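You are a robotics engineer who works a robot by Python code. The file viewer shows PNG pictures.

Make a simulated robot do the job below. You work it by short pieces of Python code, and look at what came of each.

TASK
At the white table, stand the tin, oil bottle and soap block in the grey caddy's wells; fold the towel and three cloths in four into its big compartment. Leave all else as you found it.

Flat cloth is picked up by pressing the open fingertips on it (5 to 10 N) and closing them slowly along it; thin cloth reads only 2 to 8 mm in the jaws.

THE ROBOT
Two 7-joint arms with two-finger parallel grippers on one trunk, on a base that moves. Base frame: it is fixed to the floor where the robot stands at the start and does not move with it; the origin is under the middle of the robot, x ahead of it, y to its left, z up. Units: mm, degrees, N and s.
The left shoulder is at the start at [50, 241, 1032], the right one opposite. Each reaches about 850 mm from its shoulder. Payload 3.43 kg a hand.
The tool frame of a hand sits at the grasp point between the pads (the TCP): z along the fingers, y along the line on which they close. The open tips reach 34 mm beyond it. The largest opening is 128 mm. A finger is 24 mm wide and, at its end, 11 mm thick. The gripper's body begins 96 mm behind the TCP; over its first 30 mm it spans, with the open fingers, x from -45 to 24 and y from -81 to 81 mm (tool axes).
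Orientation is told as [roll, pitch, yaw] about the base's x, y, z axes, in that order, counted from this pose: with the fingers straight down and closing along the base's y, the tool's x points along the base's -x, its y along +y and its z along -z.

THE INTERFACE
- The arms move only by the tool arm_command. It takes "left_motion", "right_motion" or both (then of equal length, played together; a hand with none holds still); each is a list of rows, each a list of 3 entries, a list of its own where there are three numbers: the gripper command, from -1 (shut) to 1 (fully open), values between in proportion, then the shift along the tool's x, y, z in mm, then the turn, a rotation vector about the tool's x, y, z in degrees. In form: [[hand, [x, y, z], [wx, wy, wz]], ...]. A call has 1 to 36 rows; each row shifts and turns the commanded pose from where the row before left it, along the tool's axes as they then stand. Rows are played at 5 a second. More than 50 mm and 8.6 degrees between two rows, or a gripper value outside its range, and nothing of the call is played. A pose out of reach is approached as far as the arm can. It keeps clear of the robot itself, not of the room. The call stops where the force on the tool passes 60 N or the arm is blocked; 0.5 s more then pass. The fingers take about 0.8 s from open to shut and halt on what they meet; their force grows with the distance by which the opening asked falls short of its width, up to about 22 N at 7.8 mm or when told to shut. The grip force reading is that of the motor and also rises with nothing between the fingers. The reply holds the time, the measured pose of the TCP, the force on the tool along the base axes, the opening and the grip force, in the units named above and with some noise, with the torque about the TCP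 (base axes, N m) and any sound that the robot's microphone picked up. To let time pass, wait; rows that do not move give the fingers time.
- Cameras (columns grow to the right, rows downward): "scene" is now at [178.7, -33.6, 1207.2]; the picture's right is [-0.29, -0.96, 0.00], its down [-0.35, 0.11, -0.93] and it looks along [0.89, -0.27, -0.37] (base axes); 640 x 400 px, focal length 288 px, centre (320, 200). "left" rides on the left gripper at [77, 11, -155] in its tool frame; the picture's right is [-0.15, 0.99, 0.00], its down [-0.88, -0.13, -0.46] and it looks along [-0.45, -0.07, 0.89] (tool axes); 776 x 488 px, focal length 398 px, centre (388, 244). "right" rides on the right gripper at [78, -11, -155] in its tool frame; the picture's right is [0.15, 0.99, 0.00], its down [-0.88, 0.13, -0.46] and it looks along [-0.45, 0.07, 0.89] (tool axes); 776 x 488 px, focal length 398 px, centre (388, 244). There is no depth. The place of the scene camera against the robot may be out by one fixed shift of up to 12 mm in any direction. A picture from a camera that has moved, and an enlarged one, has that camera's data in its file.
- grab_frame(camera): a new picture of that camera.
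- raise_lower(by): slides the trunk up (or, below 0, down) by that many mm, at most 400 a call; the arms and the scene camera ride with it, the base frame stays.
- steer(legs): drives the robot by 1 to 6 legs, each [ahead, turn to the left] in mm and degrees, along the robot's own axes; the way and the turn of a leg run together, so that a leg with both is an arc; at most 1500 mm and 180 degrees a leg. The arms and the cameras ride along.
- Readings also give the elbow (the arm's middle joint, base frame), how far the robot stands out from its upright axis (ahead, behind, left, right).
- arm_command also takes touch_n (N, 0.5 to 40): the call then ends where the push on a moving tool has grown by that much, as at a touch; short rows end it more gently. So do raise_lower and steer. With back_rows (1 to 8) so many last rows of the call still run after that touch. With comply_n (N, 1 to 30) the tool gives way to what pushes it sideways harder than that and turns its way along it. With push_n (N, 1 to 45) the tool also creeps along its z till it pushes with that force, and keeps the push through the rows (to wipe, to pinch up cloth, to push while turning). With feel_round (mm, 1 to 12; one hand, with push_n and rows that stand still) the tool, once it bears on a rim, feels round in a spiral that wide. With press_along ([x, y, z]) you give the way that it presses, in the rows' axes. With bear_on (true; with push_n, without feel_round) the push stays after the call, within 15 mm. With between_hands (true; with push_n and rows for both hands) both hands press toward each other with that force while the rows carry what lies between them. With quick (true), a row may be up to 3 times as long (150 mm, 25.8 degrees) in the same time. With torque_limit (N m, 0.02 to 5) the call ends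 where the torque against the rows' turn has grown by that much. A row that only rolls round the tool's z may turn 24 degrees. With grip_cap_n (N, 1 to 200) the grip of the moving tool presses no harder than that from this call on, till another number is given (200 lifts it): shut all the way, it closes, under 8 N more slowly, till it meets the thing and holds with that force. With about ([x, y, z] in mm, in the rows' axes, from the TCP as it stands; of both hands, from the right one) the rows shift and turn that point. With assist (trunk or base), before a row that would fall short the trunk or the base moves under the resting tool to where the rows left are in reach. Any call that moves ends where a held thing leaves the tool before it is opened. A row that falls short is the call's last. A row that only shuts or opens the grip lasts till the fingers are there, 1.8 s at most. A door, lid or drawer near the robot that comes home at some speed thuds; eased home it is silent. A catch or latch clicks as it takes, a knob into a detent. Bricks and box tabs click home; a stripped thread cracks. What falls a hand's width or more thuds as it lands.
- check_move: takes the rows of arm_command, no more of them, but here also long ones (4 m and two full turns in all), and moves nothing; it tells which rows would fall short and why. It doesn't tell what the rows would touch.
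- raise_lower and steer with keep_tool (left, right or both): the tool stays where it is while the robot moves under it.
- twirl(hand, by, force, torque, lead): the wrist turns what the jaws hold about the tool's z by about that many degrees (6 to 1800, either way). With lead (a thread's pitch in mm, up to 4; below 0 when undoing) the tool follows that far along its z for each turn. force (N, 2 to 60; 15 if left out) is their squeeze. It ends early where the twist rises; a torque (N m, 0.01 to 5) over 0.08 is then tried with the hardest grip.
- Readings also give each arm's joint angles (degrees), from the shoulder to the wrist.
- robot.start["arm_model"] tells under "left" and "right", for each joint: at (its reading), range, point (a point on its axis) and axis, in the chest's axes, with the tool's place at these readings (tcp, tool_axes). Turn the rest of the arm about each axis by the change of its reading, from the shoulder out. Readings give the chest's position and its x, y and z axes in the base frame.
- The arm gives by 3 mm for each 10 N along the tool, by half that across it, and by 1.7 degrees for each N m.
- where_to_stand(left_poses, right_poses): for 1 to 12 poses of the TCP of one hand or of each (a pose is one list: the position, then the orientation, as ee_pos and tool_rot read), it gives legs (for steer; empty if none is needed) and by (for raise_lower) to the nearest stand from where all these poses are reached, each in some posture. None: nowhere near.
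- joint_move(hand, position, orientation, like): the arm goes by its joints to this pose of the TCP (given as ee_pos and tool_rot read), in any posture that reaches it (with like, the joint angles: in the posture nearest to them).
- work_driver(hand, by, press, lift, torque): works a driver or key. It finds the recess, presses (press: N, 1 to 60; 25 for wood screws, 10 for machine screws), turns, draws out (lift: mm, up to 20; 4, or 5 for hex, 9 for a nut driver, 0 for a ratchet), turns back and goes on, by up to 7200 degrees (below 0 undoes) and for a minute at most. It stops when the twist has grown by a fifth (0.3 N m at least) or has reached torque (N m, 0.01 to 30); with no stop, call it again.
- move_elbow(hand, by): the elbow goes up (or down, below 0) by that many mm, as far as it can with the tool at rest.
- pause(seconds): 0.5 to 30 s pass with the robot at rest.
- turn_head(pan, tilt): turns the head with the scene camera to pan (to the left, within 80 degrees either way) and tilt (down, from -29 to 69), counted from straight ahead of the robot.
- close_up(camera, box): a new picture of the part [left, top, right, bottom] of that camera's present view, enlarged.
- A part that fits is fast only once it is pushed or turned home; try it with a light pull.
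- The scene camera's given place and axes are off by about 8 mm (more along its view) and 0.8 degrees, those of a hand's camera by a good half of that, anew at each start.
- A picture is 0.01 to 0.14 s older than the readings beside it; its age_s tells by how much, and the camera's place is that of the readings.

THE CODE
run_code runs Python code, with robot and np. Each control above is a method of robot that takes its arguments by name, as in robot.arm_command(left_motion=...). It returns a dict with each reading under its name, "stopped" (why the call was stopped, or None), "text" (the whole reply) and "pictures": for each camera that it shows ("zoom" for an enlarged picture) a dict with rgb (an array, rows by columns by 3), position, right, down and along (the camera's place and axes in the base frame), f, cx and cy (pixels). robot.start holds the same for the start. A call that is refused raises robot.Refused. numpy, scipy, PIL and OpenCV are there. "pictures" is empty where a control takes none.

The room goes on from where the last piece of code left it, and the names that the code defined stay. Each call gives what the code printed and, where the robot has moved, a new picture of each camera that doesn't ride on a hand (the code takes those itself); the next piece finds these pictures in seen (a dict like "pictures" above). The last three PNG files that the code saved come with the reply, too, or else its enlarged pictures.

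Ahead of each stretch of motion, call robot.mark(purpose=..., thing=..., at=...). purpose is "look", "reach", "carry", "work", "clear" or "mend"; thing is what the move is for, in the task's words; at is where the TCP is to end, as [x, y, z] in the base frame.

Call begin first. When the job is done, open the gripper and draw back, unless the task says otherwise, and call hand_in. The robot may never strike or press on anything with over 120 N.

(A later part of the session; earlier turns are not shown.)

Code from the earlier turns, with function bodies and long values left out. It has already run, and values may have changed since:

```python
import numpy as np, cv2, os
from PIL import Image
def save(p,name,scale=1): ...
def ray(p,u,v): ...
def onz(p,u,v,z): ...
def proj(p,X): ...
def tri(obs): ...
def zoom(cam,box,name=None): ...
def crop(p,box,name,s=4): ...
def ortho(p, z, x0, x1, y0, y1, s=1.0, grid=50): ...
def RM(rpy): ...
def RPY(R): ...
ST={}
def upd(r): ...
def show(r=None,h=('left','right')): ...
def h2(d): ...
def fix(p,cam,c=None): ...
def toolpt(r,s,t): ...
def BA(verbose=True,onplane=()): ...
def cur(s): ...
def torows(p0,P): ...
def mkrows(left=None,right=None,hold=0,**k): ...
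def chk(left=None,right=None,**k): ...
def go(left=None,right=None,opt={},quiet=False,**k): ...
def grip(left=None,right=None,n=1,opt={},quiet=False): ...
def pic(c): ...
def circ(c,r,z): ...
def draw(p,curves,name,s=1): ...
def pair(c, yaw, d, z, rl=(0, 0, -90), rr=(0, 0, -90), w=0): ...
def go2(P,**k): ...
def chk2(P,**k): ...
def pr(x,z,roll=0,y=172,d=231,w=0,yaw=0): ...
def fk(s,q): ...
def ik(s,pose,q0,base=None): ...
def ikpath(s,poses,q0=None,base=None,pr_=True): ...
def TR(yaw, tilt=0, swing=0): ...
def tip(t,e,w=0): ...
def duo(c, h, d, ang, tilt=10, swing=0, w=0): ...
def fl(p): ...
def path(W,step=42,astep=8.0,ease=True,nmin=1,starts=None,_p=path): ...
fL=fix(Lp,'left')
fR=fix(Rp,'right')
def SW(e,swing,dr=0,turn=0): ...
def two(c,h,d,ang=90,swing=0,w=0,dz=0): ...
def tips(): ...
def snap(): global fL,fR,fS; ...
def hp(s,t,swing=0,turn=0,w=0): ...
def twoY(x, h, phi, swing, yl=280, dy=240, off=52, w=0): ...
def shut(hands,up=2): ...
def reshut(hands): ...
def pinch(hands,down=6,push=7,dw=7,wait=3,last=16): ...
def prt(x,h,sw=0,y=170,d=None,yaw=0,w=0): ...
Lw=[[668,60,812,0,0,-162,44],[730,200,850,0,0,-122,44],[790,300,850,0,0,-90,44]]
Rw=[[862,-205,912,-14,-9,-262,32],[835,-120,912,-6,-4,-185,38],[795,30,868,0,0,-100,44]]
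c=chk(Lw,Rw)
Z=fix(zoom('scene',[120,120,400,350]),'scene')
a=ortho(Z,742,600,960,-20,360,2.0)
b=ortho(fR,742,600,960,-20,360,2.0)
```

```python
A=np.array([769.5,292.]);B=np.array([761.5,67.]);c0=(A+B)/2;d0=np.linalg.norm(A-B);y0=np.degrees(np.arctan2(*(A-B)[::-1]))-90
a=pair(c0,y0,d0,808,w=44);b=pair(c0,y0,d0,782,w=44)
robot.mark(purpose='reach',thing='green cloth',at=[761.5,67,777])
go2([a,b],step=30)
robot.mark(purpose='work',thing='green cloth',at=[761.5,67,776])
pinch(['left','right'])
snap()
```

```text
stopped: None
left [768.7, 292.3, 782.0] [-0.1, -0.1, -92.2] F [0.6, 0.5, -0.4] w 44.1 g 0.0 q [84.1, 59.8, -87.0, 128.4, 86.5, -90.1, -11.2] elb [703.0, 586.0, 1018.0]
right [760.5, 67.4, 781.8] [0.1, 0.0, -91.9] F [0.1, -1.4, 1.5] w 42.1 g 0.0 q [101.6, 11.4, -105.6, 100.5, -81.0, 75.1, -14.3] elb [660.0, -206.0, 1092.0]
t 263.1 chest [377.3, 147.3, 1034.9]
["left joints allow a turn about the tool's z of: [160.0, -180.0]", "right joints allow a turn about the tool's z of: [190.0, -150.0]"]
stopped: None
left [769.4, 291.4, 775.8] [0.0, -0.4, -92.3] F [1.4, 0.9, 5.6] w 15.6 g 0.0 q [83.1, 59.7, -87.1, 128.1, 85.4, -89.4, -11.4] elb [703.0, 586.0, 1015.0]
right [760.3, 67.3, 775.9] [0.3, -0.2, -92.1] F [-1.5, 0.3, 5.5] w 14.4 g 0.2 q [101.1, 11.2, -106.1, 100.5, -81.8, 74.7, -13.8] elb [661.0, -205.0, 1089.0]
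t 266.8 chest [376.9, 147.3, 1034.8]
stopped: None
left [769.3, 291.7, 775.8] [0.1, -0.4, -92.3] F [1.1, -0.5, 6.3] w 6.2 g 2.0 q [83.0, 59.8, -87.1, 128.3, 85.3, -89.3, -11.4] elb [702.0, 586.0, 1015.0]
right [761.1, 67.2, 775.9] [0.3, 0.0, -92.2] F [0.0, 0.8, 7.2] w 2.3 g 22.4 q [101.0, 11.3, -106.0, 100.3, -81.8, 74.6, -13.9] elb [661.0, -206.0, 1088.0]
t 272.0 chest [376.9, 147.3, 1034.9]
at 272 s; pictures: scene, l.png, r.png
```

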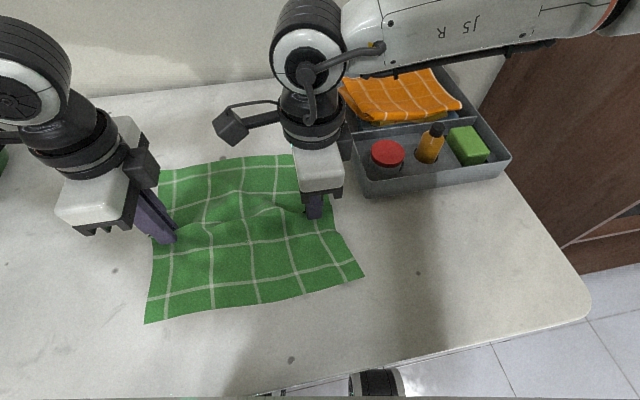

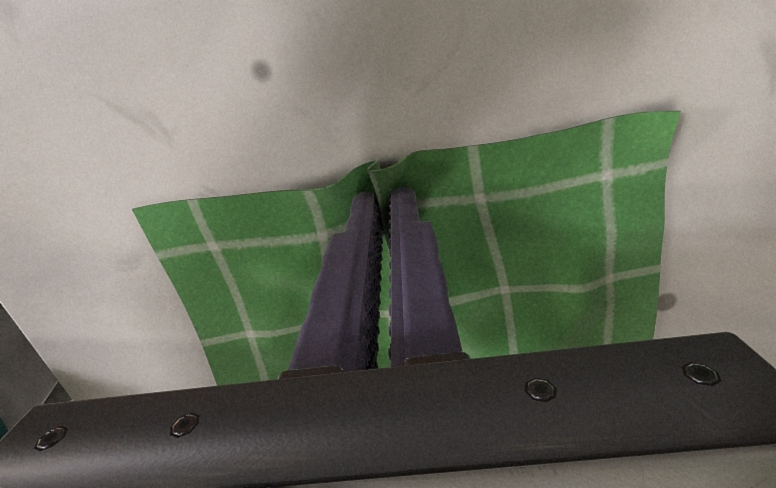

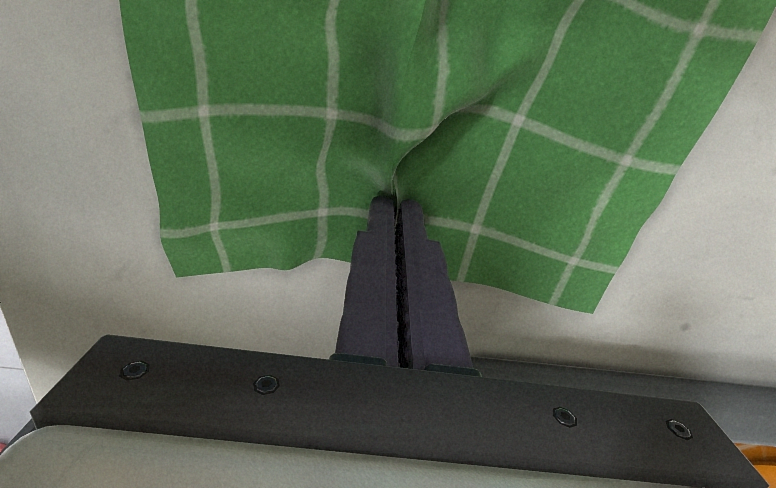

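```python
z=[[0,0,0],[0,0,0]]
r=robot.arm_command(left_motion=[[12/64-1,[0,0,-1.5],[0,0,0]],[-1]+z],grip_cap_n=200);show(r)
zl=fix(zoom('left',[300,140,500,380],'l.png'),'left')
```

```text
stopped: None
left [768.5, 291.7, 775.8] [0.3, -0.4, -92.3] F [1.2, -0.4, 4.2] w 2.3 g 21.5 q [83.0, 59.9, -87.1, 128.6, 85.2, -89.3, -11.2] elb [702.0, 587.0, 1015.0]
right [761.2, 67.2, 775.9] [0.3, 0.0, -92.2] F [-0.2, 0.8, 7.3] w 2.3 g 22.2 q [101.0, 11.3, -106.0, 100.3, -81.8, 74.6, -13.9] elb [661.0, -206.0, 1088.0]
t 273.1 chest [377.0, 147.3, 1034.9]
at 273 s; pictures: scene, l.png
```

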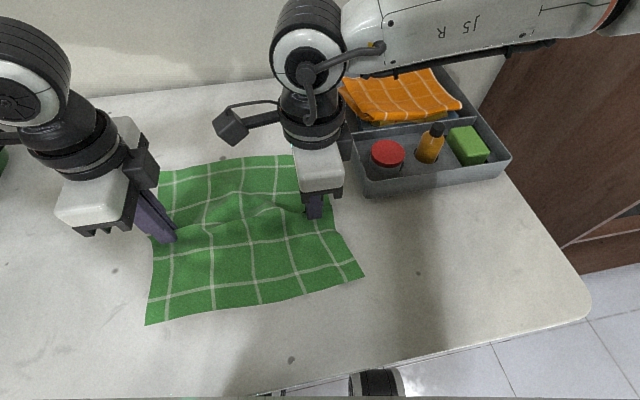

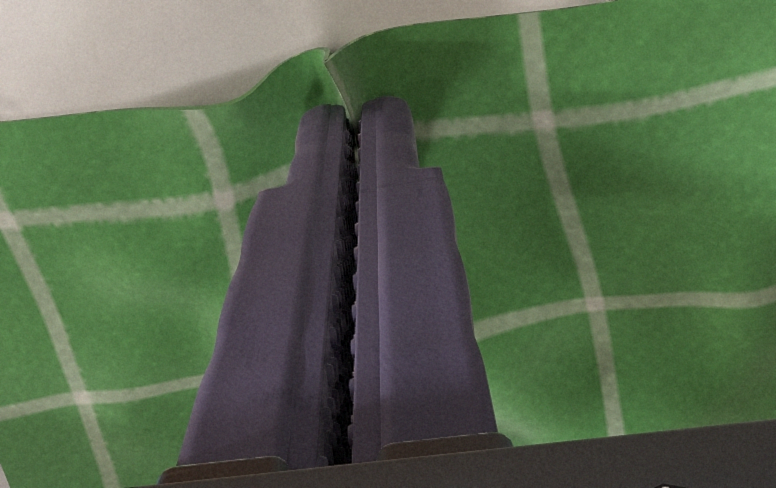

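```python
d1=235
P=[pair(c0,y0,d1-2,815),pair(c0+[-12,-4],y0-1,d1,895),pair((728,170),-4,d1,922)]
robot.mark(purpose='work',thing='green cloth',at=fl(P[-1][1][:3]))
go2(P,step=28)
snap()
zl=fix(zoom('left',[320,90,460,210],'l.png'),'left')
Z=fix(zoom('scene',[80,130,400,300],'y.png'),'scene')
```

```text
stopped: None
left [737.4, 286.5, 921.8] [-0.7, 0.1, -93.7] F [1.7, 0.1, 0.1] w 2.3 g 21.4 q [100.5, 56.3, -74.8, 128.5, 110.7, -104.9, -5.5] elb [712.0, 573.0, 1075.0]
right [719.7, 51.8, 919.8] [-0.3, -0.2, -93.6] F [0.6, 0.6, 0.6] w 2.3 g 22.3 q [114.5, 17.8, -93.1, 106.4, -66.2, 88.1, -11.4] elb [626.0, -232.0, 1159.0]
t 275.1 chest [377.4, 147.3, 1035.5]
["left joints allow a turn about the tool's z of: [170.0, -180.0]", "right joints allow a turn about the tool's z of: [230.0, -160.0]"]
at 278 s; pictures: scene, r.png, l.png, y.png
```

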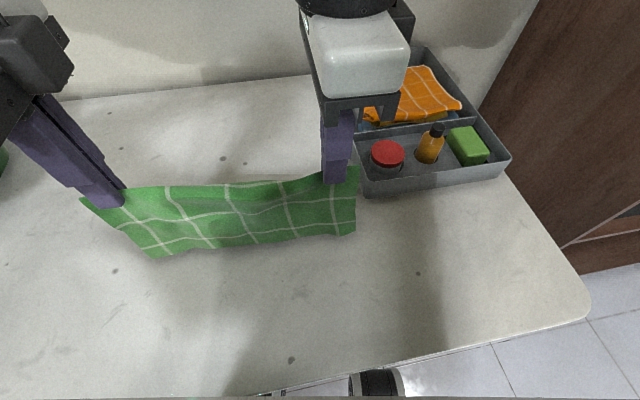

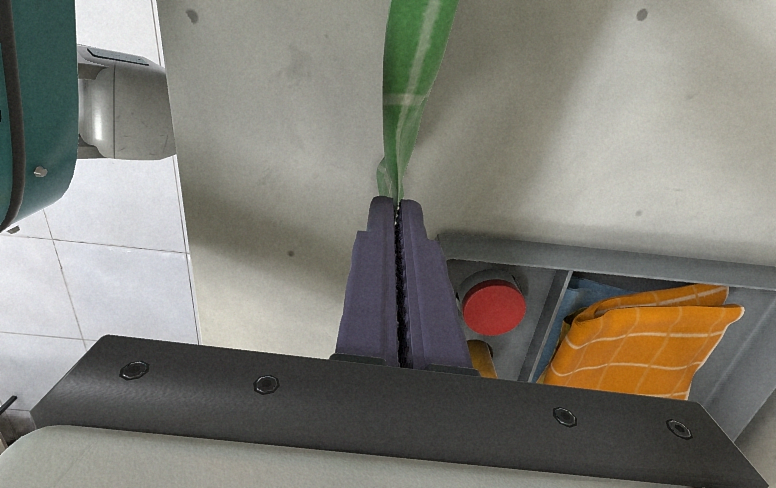

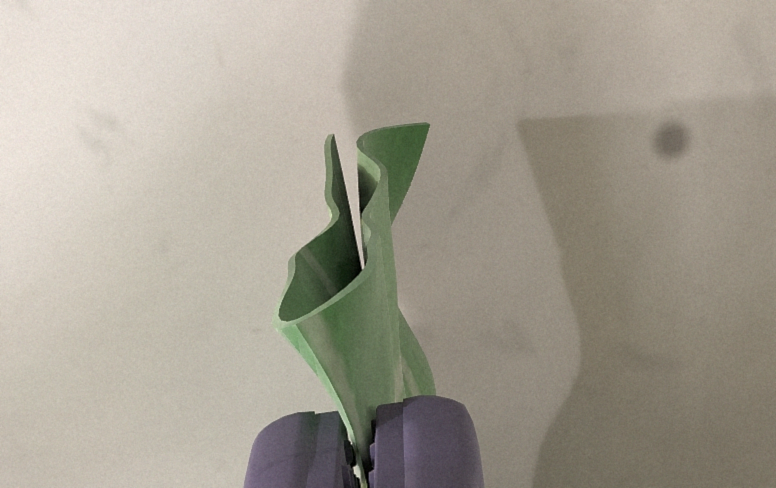

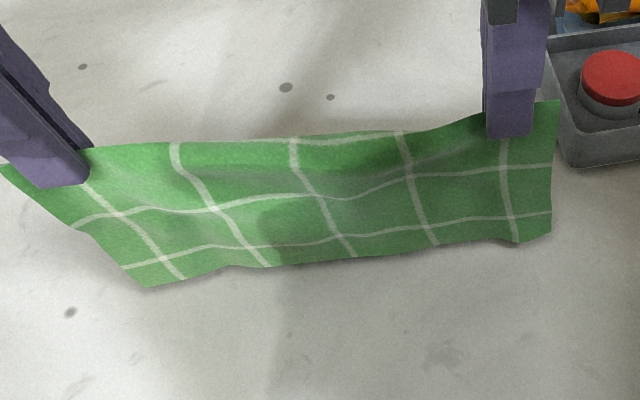

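```python
k=dict(y=165,yaw=-4,d=237)
P=[prt(810,892,8,**k),prt(868,880,14,**k),prt(856,864,15,**k),prt(820,842,14,**k),prt(768,798,12,**k),prt(730,748,9,**k)]
c=chk2(P,step=20)
if 'every' in c['text']:
    robot.mark(purpose='work',thing='green cloth',at=fl(P[-1][1][:3]))
    go2(P,step=20)
    save(pic('left'),'l0.png')
    robot.mark(purpose='clear',thing='green cloth',at=[735,45,846])
    grip(32,32,quiet=True)
    go2([prt(728,775,8,w=34,**k),prt(738,812,0,w=40,**k)])
snap()
Z=fix(zoom('scene',[100,140,390,310]),'scene')
a=ortho(Z,743,650,920,-20,360,2.2);b=ortho(fL,743,650,920,-20,360,2.2)
Image.fromarray(np.vstack([a,b])).save('o.png')
```

```text
18 rows: every row is in reach
stopped: None
left [733.6, 284.4, 780.9] [9.4, -0.1, -94.0] F [1.6, -0.3, 1.3] w 2.3 g 21.0 q [81.8, 60.3, -86.9, 142.6, 75.0, -90.8, 0.5] elb [700.0, 588.0, 1012.0]
right [717.0, 48.5, 781.6] [9.1, 0.4, -94.2] F [-0.2, -0.5, 3.5] w 2.3 g 22.1 q [104.9, 17.2, -107.6, 119.7, -93.3, 71.8, 4.0] elb [644.0, -234.0, 1106.0]
t 281.6 chest [377.2, 147.3, 1034.9]
["left joints allow a turn about the tool's z of: [170.0, -170.0]", "right joints allow a turn about the tool's z of: [170.0, -170.0]"]
stopped: None
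left [747.0, 282.5, 846.6] [-0.2, 0.3, -94.1] F [-0.2, 1.7, -0.4] w 40.6 g 0.0 q [90.7, 57.5, -80.3, 131.4, 97.3, -97.8, -7.2] elb [712.0, 577.0, 1041.0]
right [729.9, 46.7, 845.5] [0.0, -0.3, -94.2] F [-1.5, -1.4, 0.7] w 40.2 g 0.2 q [108.0, 17.7, -99.9, 108.7, -75.1, 80.9, -10.0] elb [638.0, -235.0, 1125.0]
t 283.5 chest [377.3, 147.2, 1035.3]
["left joints allow a turn about the tool's z of: [160.0, -180.0]", "right joints allow a turn about the tool's z of: [230.0, -160.0]"]
at 284 s; pictures: scene, l.png, r.png, o.png
```

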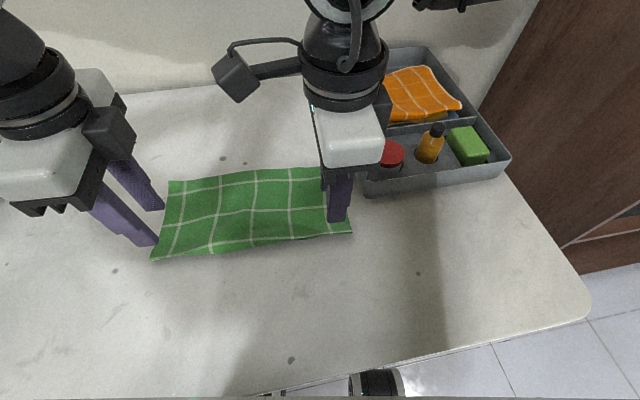

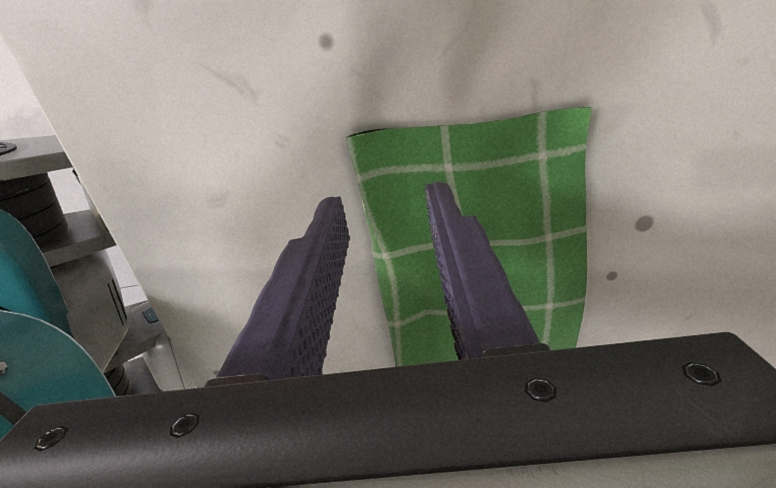

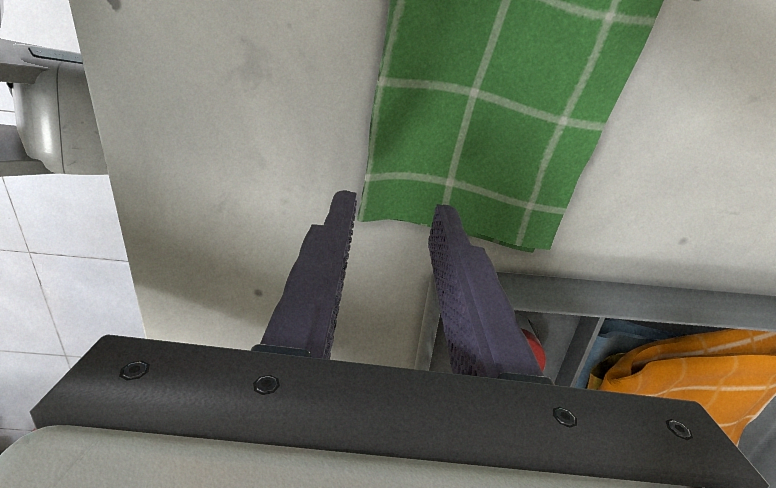

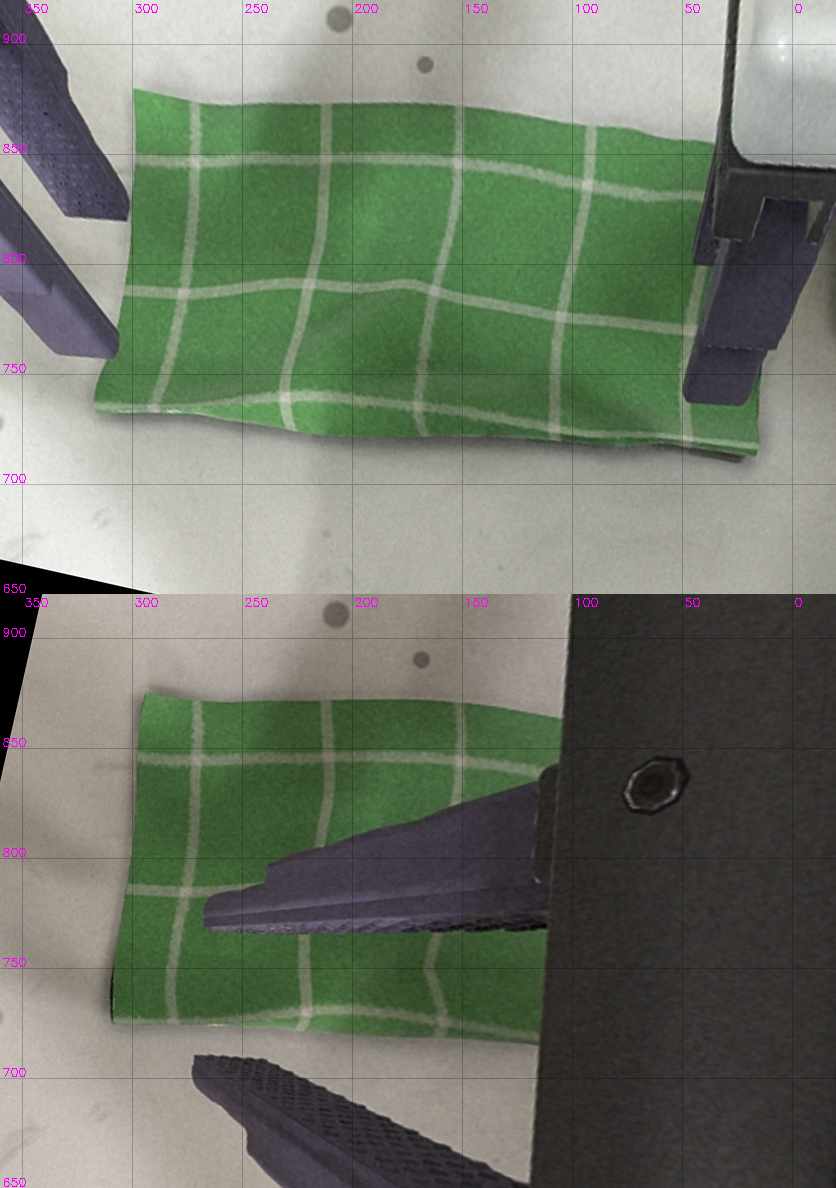

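```python
D=94;cc=(790,160.5);an=173
a=duo(cc,775,D,an,w=50);b=duo(cc,752,D,an,w=50)
Lw=[[742,255,852,0,-4,-58,44],[734,185,838,0,-9,-14,50],a[0],b[0]]
Rw=[[800,62,852,0,-4,-132,44],[850,128,838,0,-9,-178,50],a[1],b[1]]
c=chk(Lw,Rw)
if 'every row' in c['text']:
    robot.mark(purpose='reach',thing='green cloth',at=fl(b[1][:3]))
    go(Lw,Rw)
    save(pic('right'),'r0.png')
    robot.mark(purpose='work',thing='green cloth',at=fl(b[1][:3]))
    pinch(['left','right'],last=17)
snap()
```

```text
14 rows: every row is in reach
stopped: None
left [737.6, 166.6, 785.1] [0.1, -9.9, -7.2] F [0.8, 1.0, 0.6] w 48.4 g 0.1 q [88.2, 33.0, -91.7, 129.4, 77.5, -91.0, 101.7] elb [776.0, 462.0, 1024.0]
right [842.3, 153.8, 785.1] [-0.1, -10.2, 173.0] F [-0.6, 2.5, -0.1] w 48.4 g 0.1 q [98.3, -14.8, -109.2, 51.5, -61.4, 84.2, 56.1] elb [681.0, -67.0, 1069.0]
t 286.8 chest [377.3, 147.3, 1033.3]
["left joints allow a turn about the tool's z of: [270.0, -70.0]", "right joints allow a turn about the tool's z of: [90.0, -230.0]"]
stopped: None
left [739.4, 166.3, 778.0] [-0.2, -10.1, -6.9] F [1.8, -0.2, 8.0] w 16.4 g 1.1 q [87.2, 33.2, -92.3, 129.1, 75.8, -90.3, 101.7] elb [775.0, 463.0, 1019.0]
right [840.9, 154.4, 778.5] [-0.2, -10.2, 172.9] F [-0.2, 0.1, 6.2] w 16.8 g 1.3 q [97.6, -14.7, -109.5, 51.8, -61.8, 83.5, 56.4] elb [681.0, -68.0, 1066.0]
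t 289.1 chest [376.7, 147.3, 1033.3]
stopped: None
left [739.6, 166.2, 778.2] [-0.2, -10.3, -6.9] F [2.6, -0.2, 7.1] w 8.2 g 2.7 q [87.2, 33.2, -92.3, 129.2, 75.7, -90.4, 101.8] elb [775.0, 463.0, 1019.0]
right [840.4, 155.2, 779.6] [-0.1, -9.9, 173.1] F [-0.4, 0.6, 10.0] w 2.3 g 22.3 q [97.8, -14.8, -109.5, 52.1, -61.9, 83.4, 56.5] elb [681.0, -67.0, 1067.0]
t 294.3 chest [376.6, 147.3, 1033.3]
at 294 s; pictures: scene, r0.png, l.png, r.png
```

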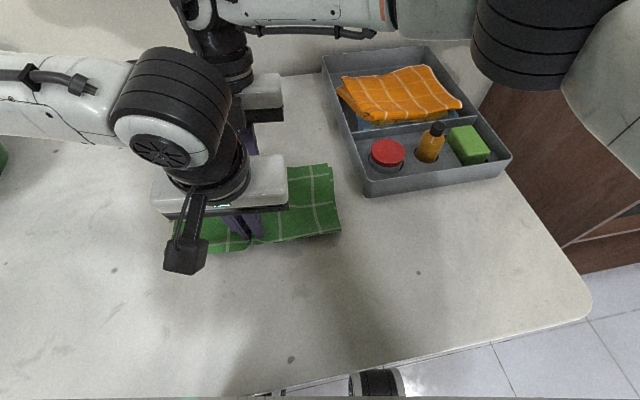

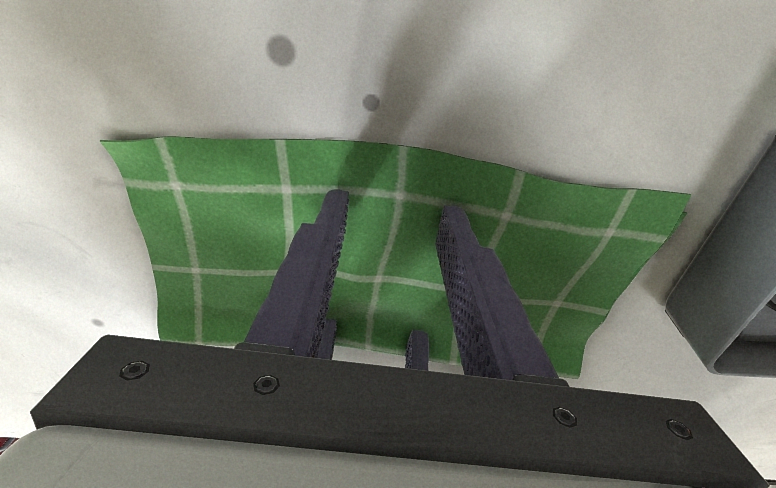

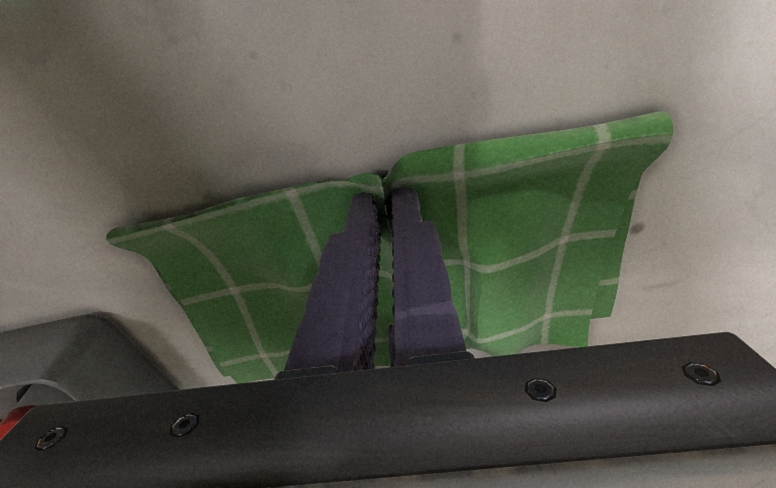

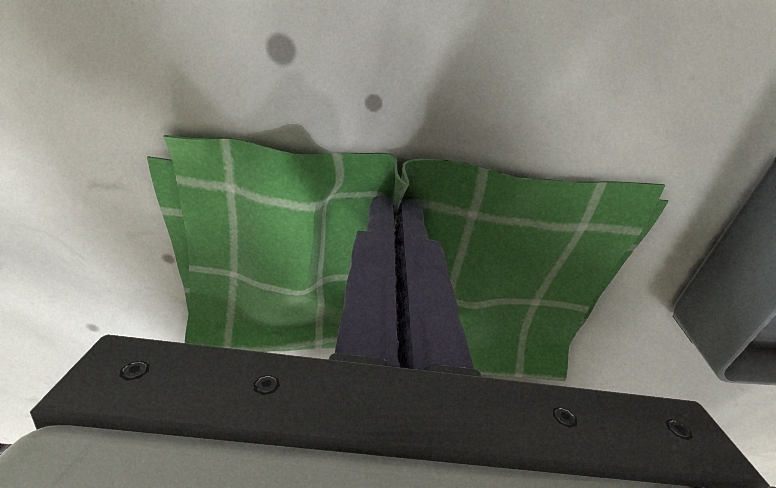

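```python
zr=fix(zoom('right',[280,120,480,246],'r.png'),'right');zl=fix(zoom('left',[300,130,500,256],'l.png'),'left')
Z=fix(zoom('scene',[190,190,350,270],'y.png'),'scene')
```

```text
at 294 s; pictures: r.png, l.png, y.png
```

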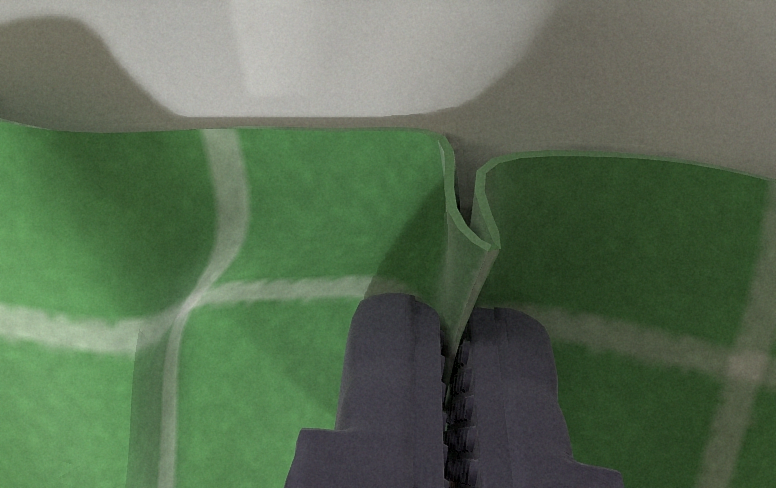

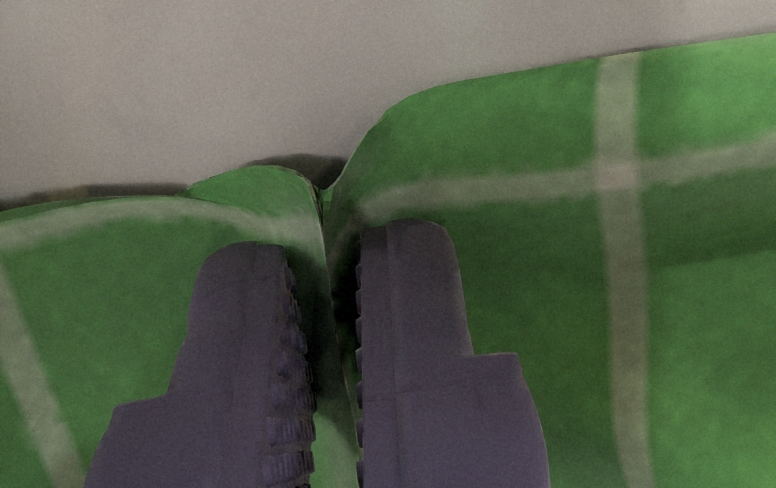

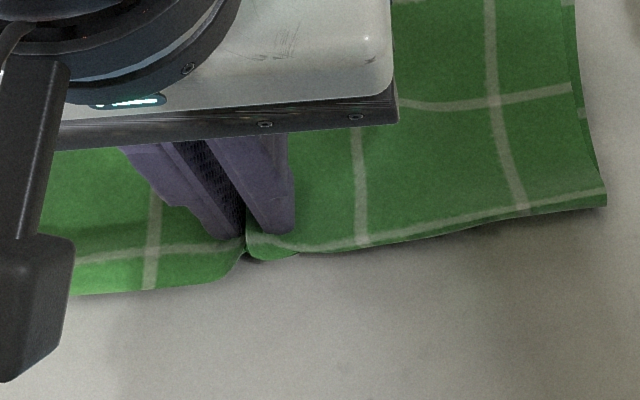

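```python
print('before topL',onz(fR,100,140,745),'topR',onz(fR,689,194,745),'lowR',onz(fR,686,211,742))
print('after topL',onz(fR,164,135,745),'lowL',onz(fR,148,157,742),'topR',onz(fR,664,183,745),'lowR',onz(fR,668,201,742))
print('tri topL',tri([(fR,164,135),(fL,587,345)]),'lowL',tri([(fR,148,157),(fL,610,316)]))
print('wave',tri([(fR,327,199),(fL,476,338)]),tri([(fR,320,289),(fL,470,264)]))
print('crest end',onz(zr,492,247,762),onz(zr,440,135,743),onz(zr,482,170,743))
```

```text
before topL [869.41 298.52 745.  ] topR [853.51  10.6  745.  ] lowR [841.89   4.83 742.  ]
after topL [873.25 266.52 745.  ] lowL [860.05 280.14 742.  ] topR [858.97  25.39 745.  ] lowR [847.36  16.62 742.  ]
tri topL (array([875.89, 262.35, 751.01]), [0.4, 0.4]) lowL (array([860.89, 278.72, 743.58]), [0.3, 0.3])
wave (array([846.22, 192.17, 752.11]), [2.1, 2.1]) (array([784.83, 198.66, 752.92]), [0.6, 0.6])
crest end [861.99 151.3  762.  ] [867.02 157.98 743.  ] [862.51 152.5  743.  ]
at 294 s; pictures: none, as the robot has not moved
```

```python
r=robot.arm_command(left_motion=[[13/64-1,[0,0,-1.5],[0,0,0]],[-1]+z],grip_cap_n=200);show(r)
if ST['left_grasp_force']>8:
    D=91
    robot.mark(purpose='carry',thing='green cloth',at=[900,-200,830])
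    go2([duo(cc,795,D,an)],step=16)
snap()
zr=fix(zoom('right',[220,100,580,326],'r2.png'),'right')
```

```text
stopped: None
left [739.2, 166.5, 778.6] [-0.1, -10.3, -6.9] F [3.6, 0.6, 4.3] w 3.1 g 15.9 q [87.3, 33.1, -92.3, 129.2, 75.8, -90.5, 101.9] elb [775.0, 462.0, 1020.0]
right [840.4, 155.2, 779.6] [-0.1, -9.9, 173.1] F [-0.8, 0.5, 10.2] w 2.3 g 21.6 q [97.8, -14.8, -109.5, 52.1, -61.9, 83.5, 56.5] elb [681.0, -67.0, 1067.0]
t 295.0 chest [376.8, 147.3, 1033.3]
stopped: None
left [738.1, 167.1, 827.9] [-0.2, -10.1, -6.9] F [0.7, 0.2, 0.6] w 3.1 g 14.9 q [92.2, 33.2, -86.3, 129.4, 84.6, -94.5, 101.3] elb [775.0, 463.0, 1045.0]
right [840.6, 153.5, 824.3] [0.0, -10.2, 173.1] F [1.0, -0.2, 0.6] w 2.3 g 21.7 q [102.1, -14.2, -106.7, 52.0, -59.9, 87.8, 56.6] elb [678.0, -70.0, 1090.0]
t 296.5 chest [377.3, 147.3, 1033.3]
["left joints allow a turn about the tool's z of: [270.0, -70.0]", "right joints allow a turn about the tool's z of: [110.0, -230.0]"]
at 297 s; pictures: scene, l.png, r.png, r2.png
```

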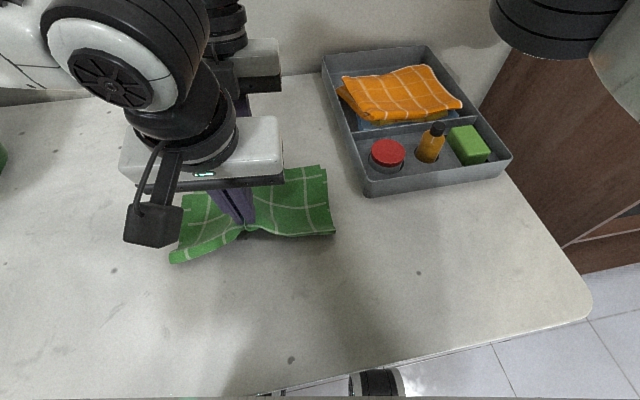

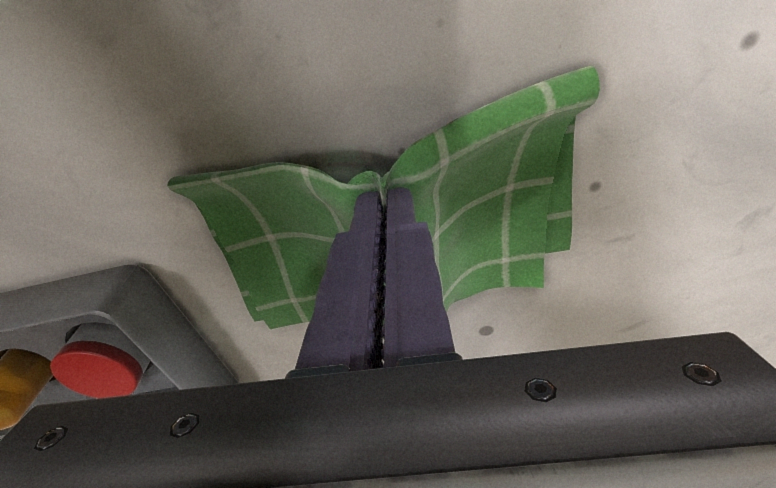

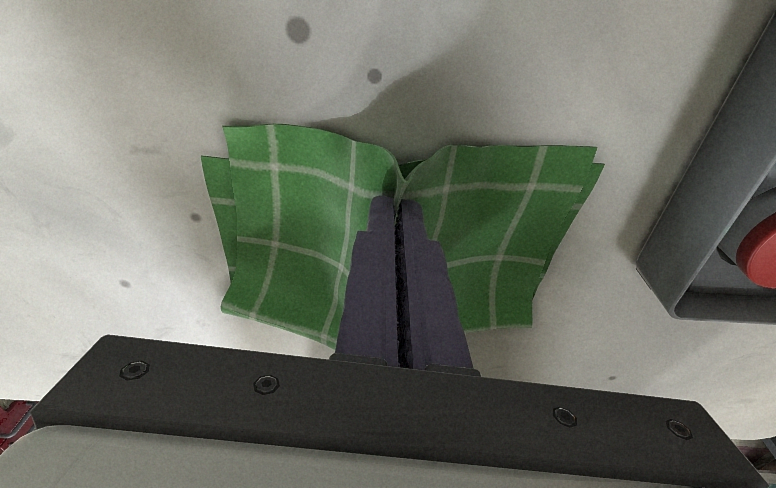

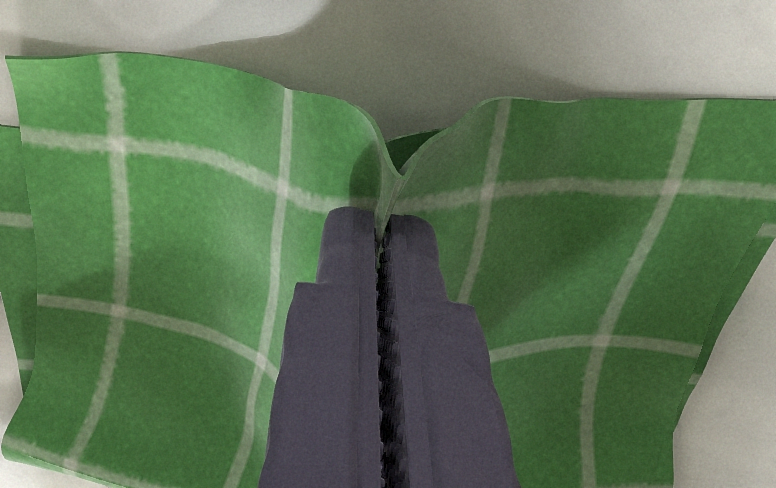

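```python
print('topL',tri([(fR,223,126),(fL,543,287)]),'lowL',tri([(fR,201,155),(fL,570,249)]),'topR',tri([(fR,597,147),(fL,270,328)]),'lowR',tri([(fR,605,164),(fL,254,321)]))
for uv in[(388,142),(415,134),(440,130),(398,176)]:
    o,d=ray(zr,*uv);print(uv,[np.round(o+d*(x-o[0])/d[0]) for x in (850,856,862,868)])
print(tips())
zr2=fix(zoom('right',[360,135,450,192],'r.png'),'right')
Z=fix(zoom('scene',[160,190,350,280],'y.png'),'scene')
```

```text
topL (array([864.12, 251.44, 752.79]), [0.4, 0.4]) lowL (array([841.49, 273.56, 743.74]), [0.2, 0.2]) topR (array([856.76,  37.6 , 744.15]), [0.3, 0.3]) lowR (array([846.01,  28.8 , 743.64]), [0.3, 0.3])
(388, 142) [array([850., 152., 764.]), array([856., 152., 777.]), array([862., 153., 789.]), array([868., 153., 801.])]
(415, 134) [array([850., 145., 759.]), array([856., 146., 772.]), array([862., 146., 784.]), array([868., 147., 796.])]
(440, 130) [array([850., 139., 756.]), array([856., 140., 769.]), array([862., 141., 781.]), array([868., 142., 794.])]
(398, 176) [array([850., 150., 782.]), array([856., 150., 793.]), array([862., 150., 804.]), array([868., 151., 815.])]
{'left': array([744.  , 166.27, 794.43]), 'right': array([834.62, 154.22, 790.84])}
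at 297 s; pictures: r.png, y.png
```

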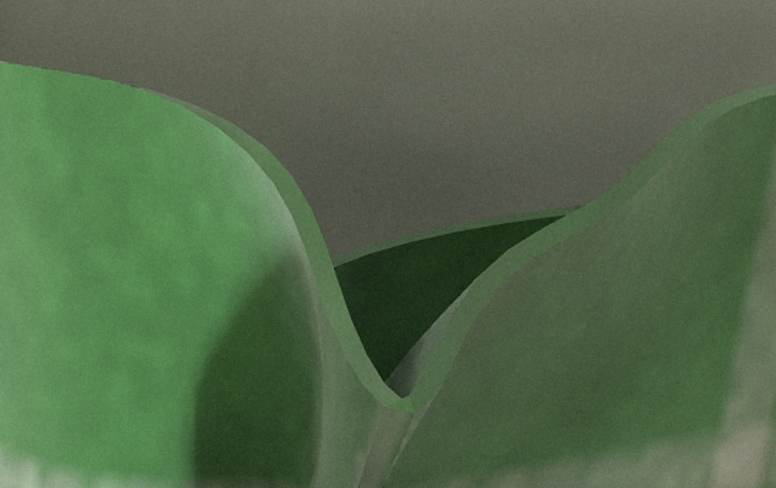

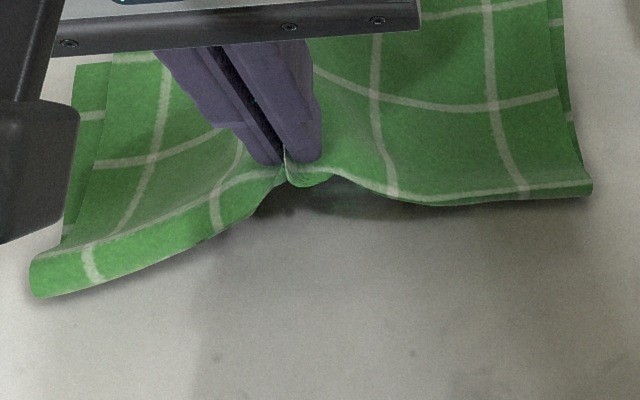

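```python
eR=TR(an-360,10,0)
W=[tip([832,156,784],eR,44),tip([827,158,763],eR,46)]
c=chk(right=W)
if 'every' in c['text']:
    robot.mark(purpose='mend',thing='green cloth',at=fl(W[-1][:3]))
    grip(right=40,quiet=True)
    save(pic('right'),'r0.png')
    go(right=W,step=14)
snap()
zr=fix(zoom('right',[220,100,580,326],'r.png'),'right')
```

```text
2 rows: every row is in reach
stopped: None
right [833.4, 157.4, 796.4] [0.1, -10.2, 173.1] F [0.7, 1.3, 2.0] w 45.2 g 0.0 q [99.8, -14.0, -108.1, 54.5, -61.3, 84.6, 58.3] elb [680.0, -71.0, 1078.0]
t 298.8 chest [377.3, 147.3, 1033.3]
["right joints allow a turn about the tool's z of: [110.0, -230.0]"]
at 299 s; pictures: scene, r0.png, l.png, r.png
```

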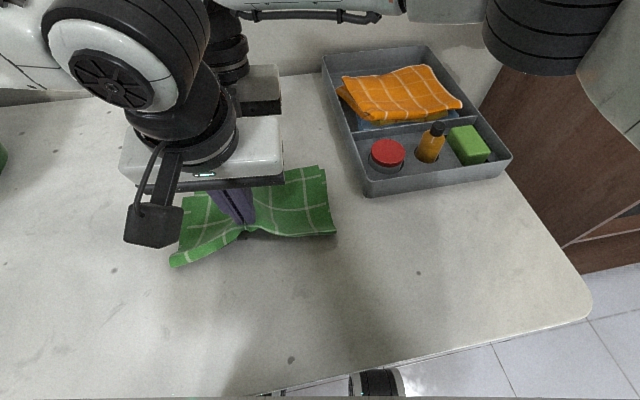

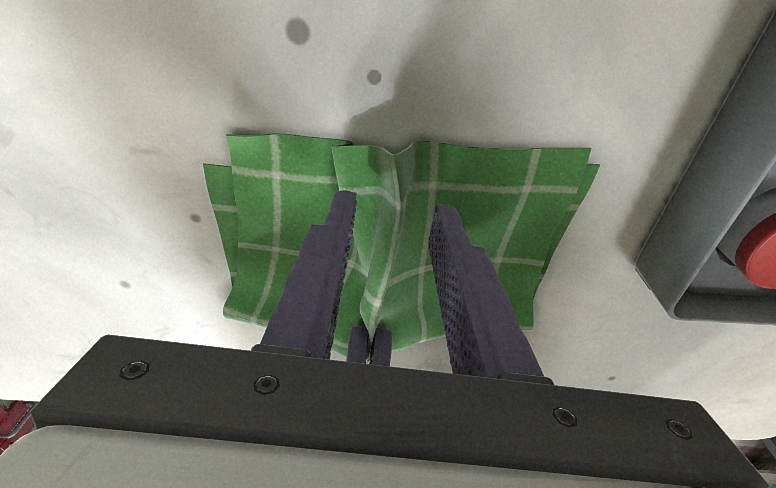

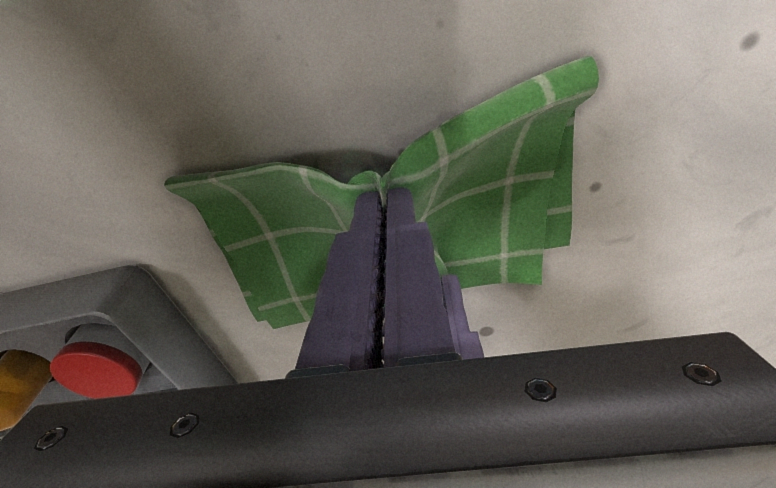

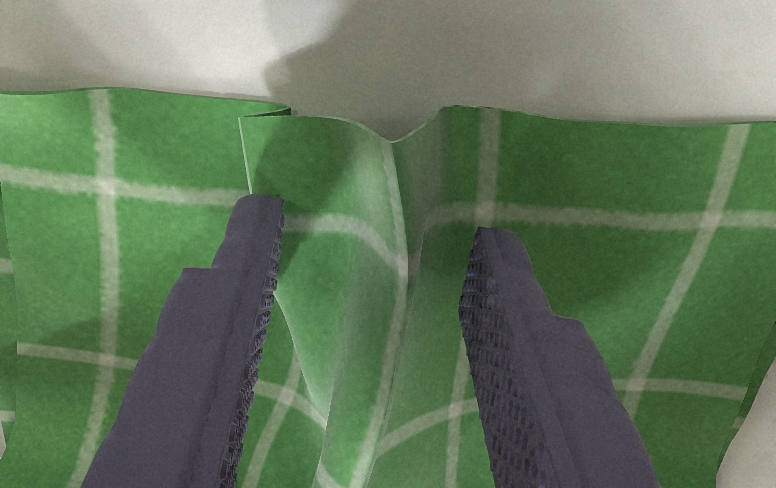

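```python
W=[tip([824,160,751],TR(an-360,8,0),46)]
c=chk(right=W)
if 'every' in c['text']:
    robot.mark(purpose='mend',thing='green cloth',at=[829,160,778])
    go(right=W,step=10,quiet=True)
    save(pic('right'),'r0.png')
    pinch(['right'],push=8,last=17)
snap()
zr=fix(zoom('right',[220,100,580,326],'r.png'),'right')
```

```text
2 rows: every row is in reach
["right joints allow a turn about the tool's z of: [110.0, -230.0]"]
stopped: None
right [827.1, 159.9, 778.4] [-0.5, -7.7, 172.8] F [1.6, 0.8, 7.1] w 16.0 g 1.2 q [99.5, -12.5, -109.4, 60.4, -63.6, 79.6, 62.2] elb [681.0, -80.0, 1076.0]
t 302.8 chest [377.0, 147.3, 1033.4]
stopped: None
right [827.1, 160.1, 778.4] [-0.4, -7.4, 172.8] F [-1.0, 0.0, 7.3] w 5.1 g 5.1 q [99.6, -12.5, -109.5, 60.7, -63.8, 79.4, 62.4] elb [681.0, -80.0, 1077.0]
t 308.0 chest [376.9, 147.2, 1033.3]
at 308 s; pictures: scene, r0.png, l.png, r.png
```

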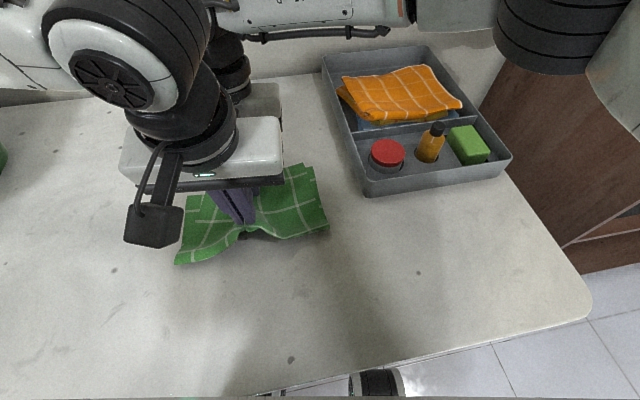

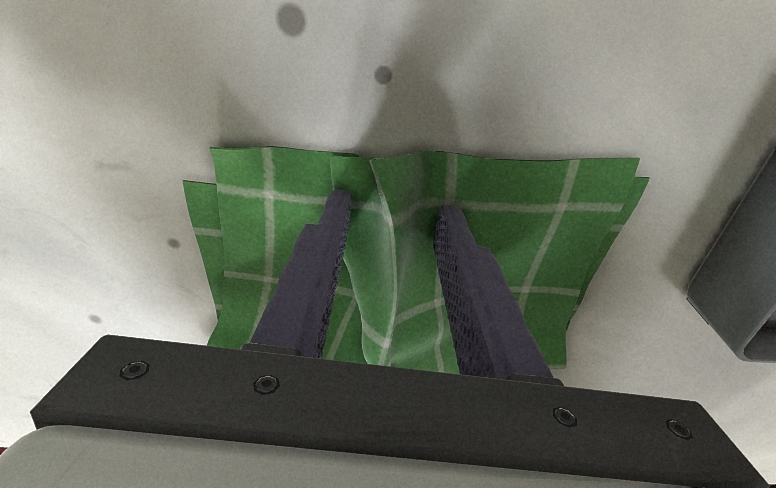

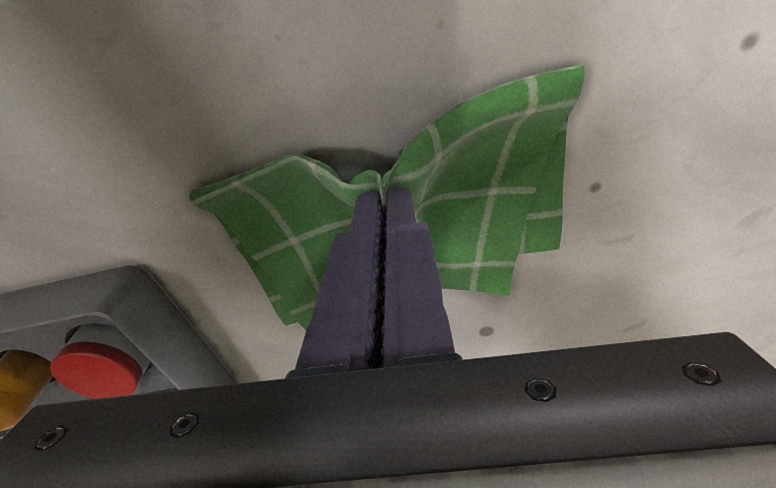

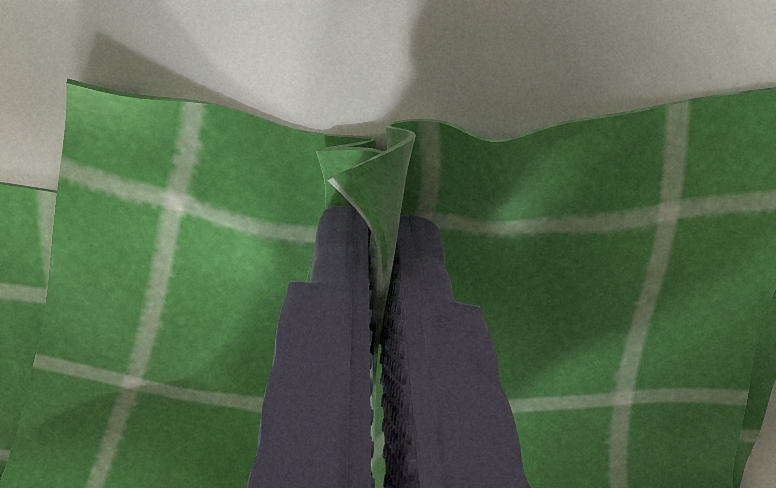

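```python
r=robot.arm_command(right_motion=[[11/64-1,[0,0,-2],[0,0,0]],[-1]+z],grip_cap_n=200);show(r)
if ST['right_grasp_force']>8:
    go(right=[tip([824,159,780],TR(an-360,9,0),0)],step=14)
snap()
zr=fix(zoom('right',[220,100,580,326],'r2.png'),'right')
```

```text
stopped: None
left [738.0, 167.1, 827.5] [-0.1, -10.0, -6.9] F [0.5, 0.3, 0.2] w 3.1 g 14.4 q [92.1, 33.2, -86.3, 129.4, 84.6, -94.5, 101.3] elb [775.0, 463.0, 1045.0]
right [826.9, 159.4, 778.6] [-0.5, -7.4, 172.9] F [-0.9, 0.8, 2.2] w 4.3 g 22.3 q [99.7, -12.2, -109.4, 61.1, -63.8, 79.2, 62.5] elb [681.0, -81.0, 1077.0]
t 308.9 chest [377.1, 147.3, 1033.3]
stopped: None
right [829.7, 158.7, 812.3] [0.1, -9.3, 172.8] F [0.2, 0.1, 0.8] w 4.3 g 21.8 q [101.9, -13.2, -107.0, 57.0, -61.2, 84.9, 60.3] elb [678.0, -75.0, 1089.0]
t 310.2 chest [377.3, 147.3, 1033.3]
["right joints allow a turn about the tool's z of: [110.0, -230.0]"]
at 310 s; pictures: scene, l.png, r.png, r2.png
```

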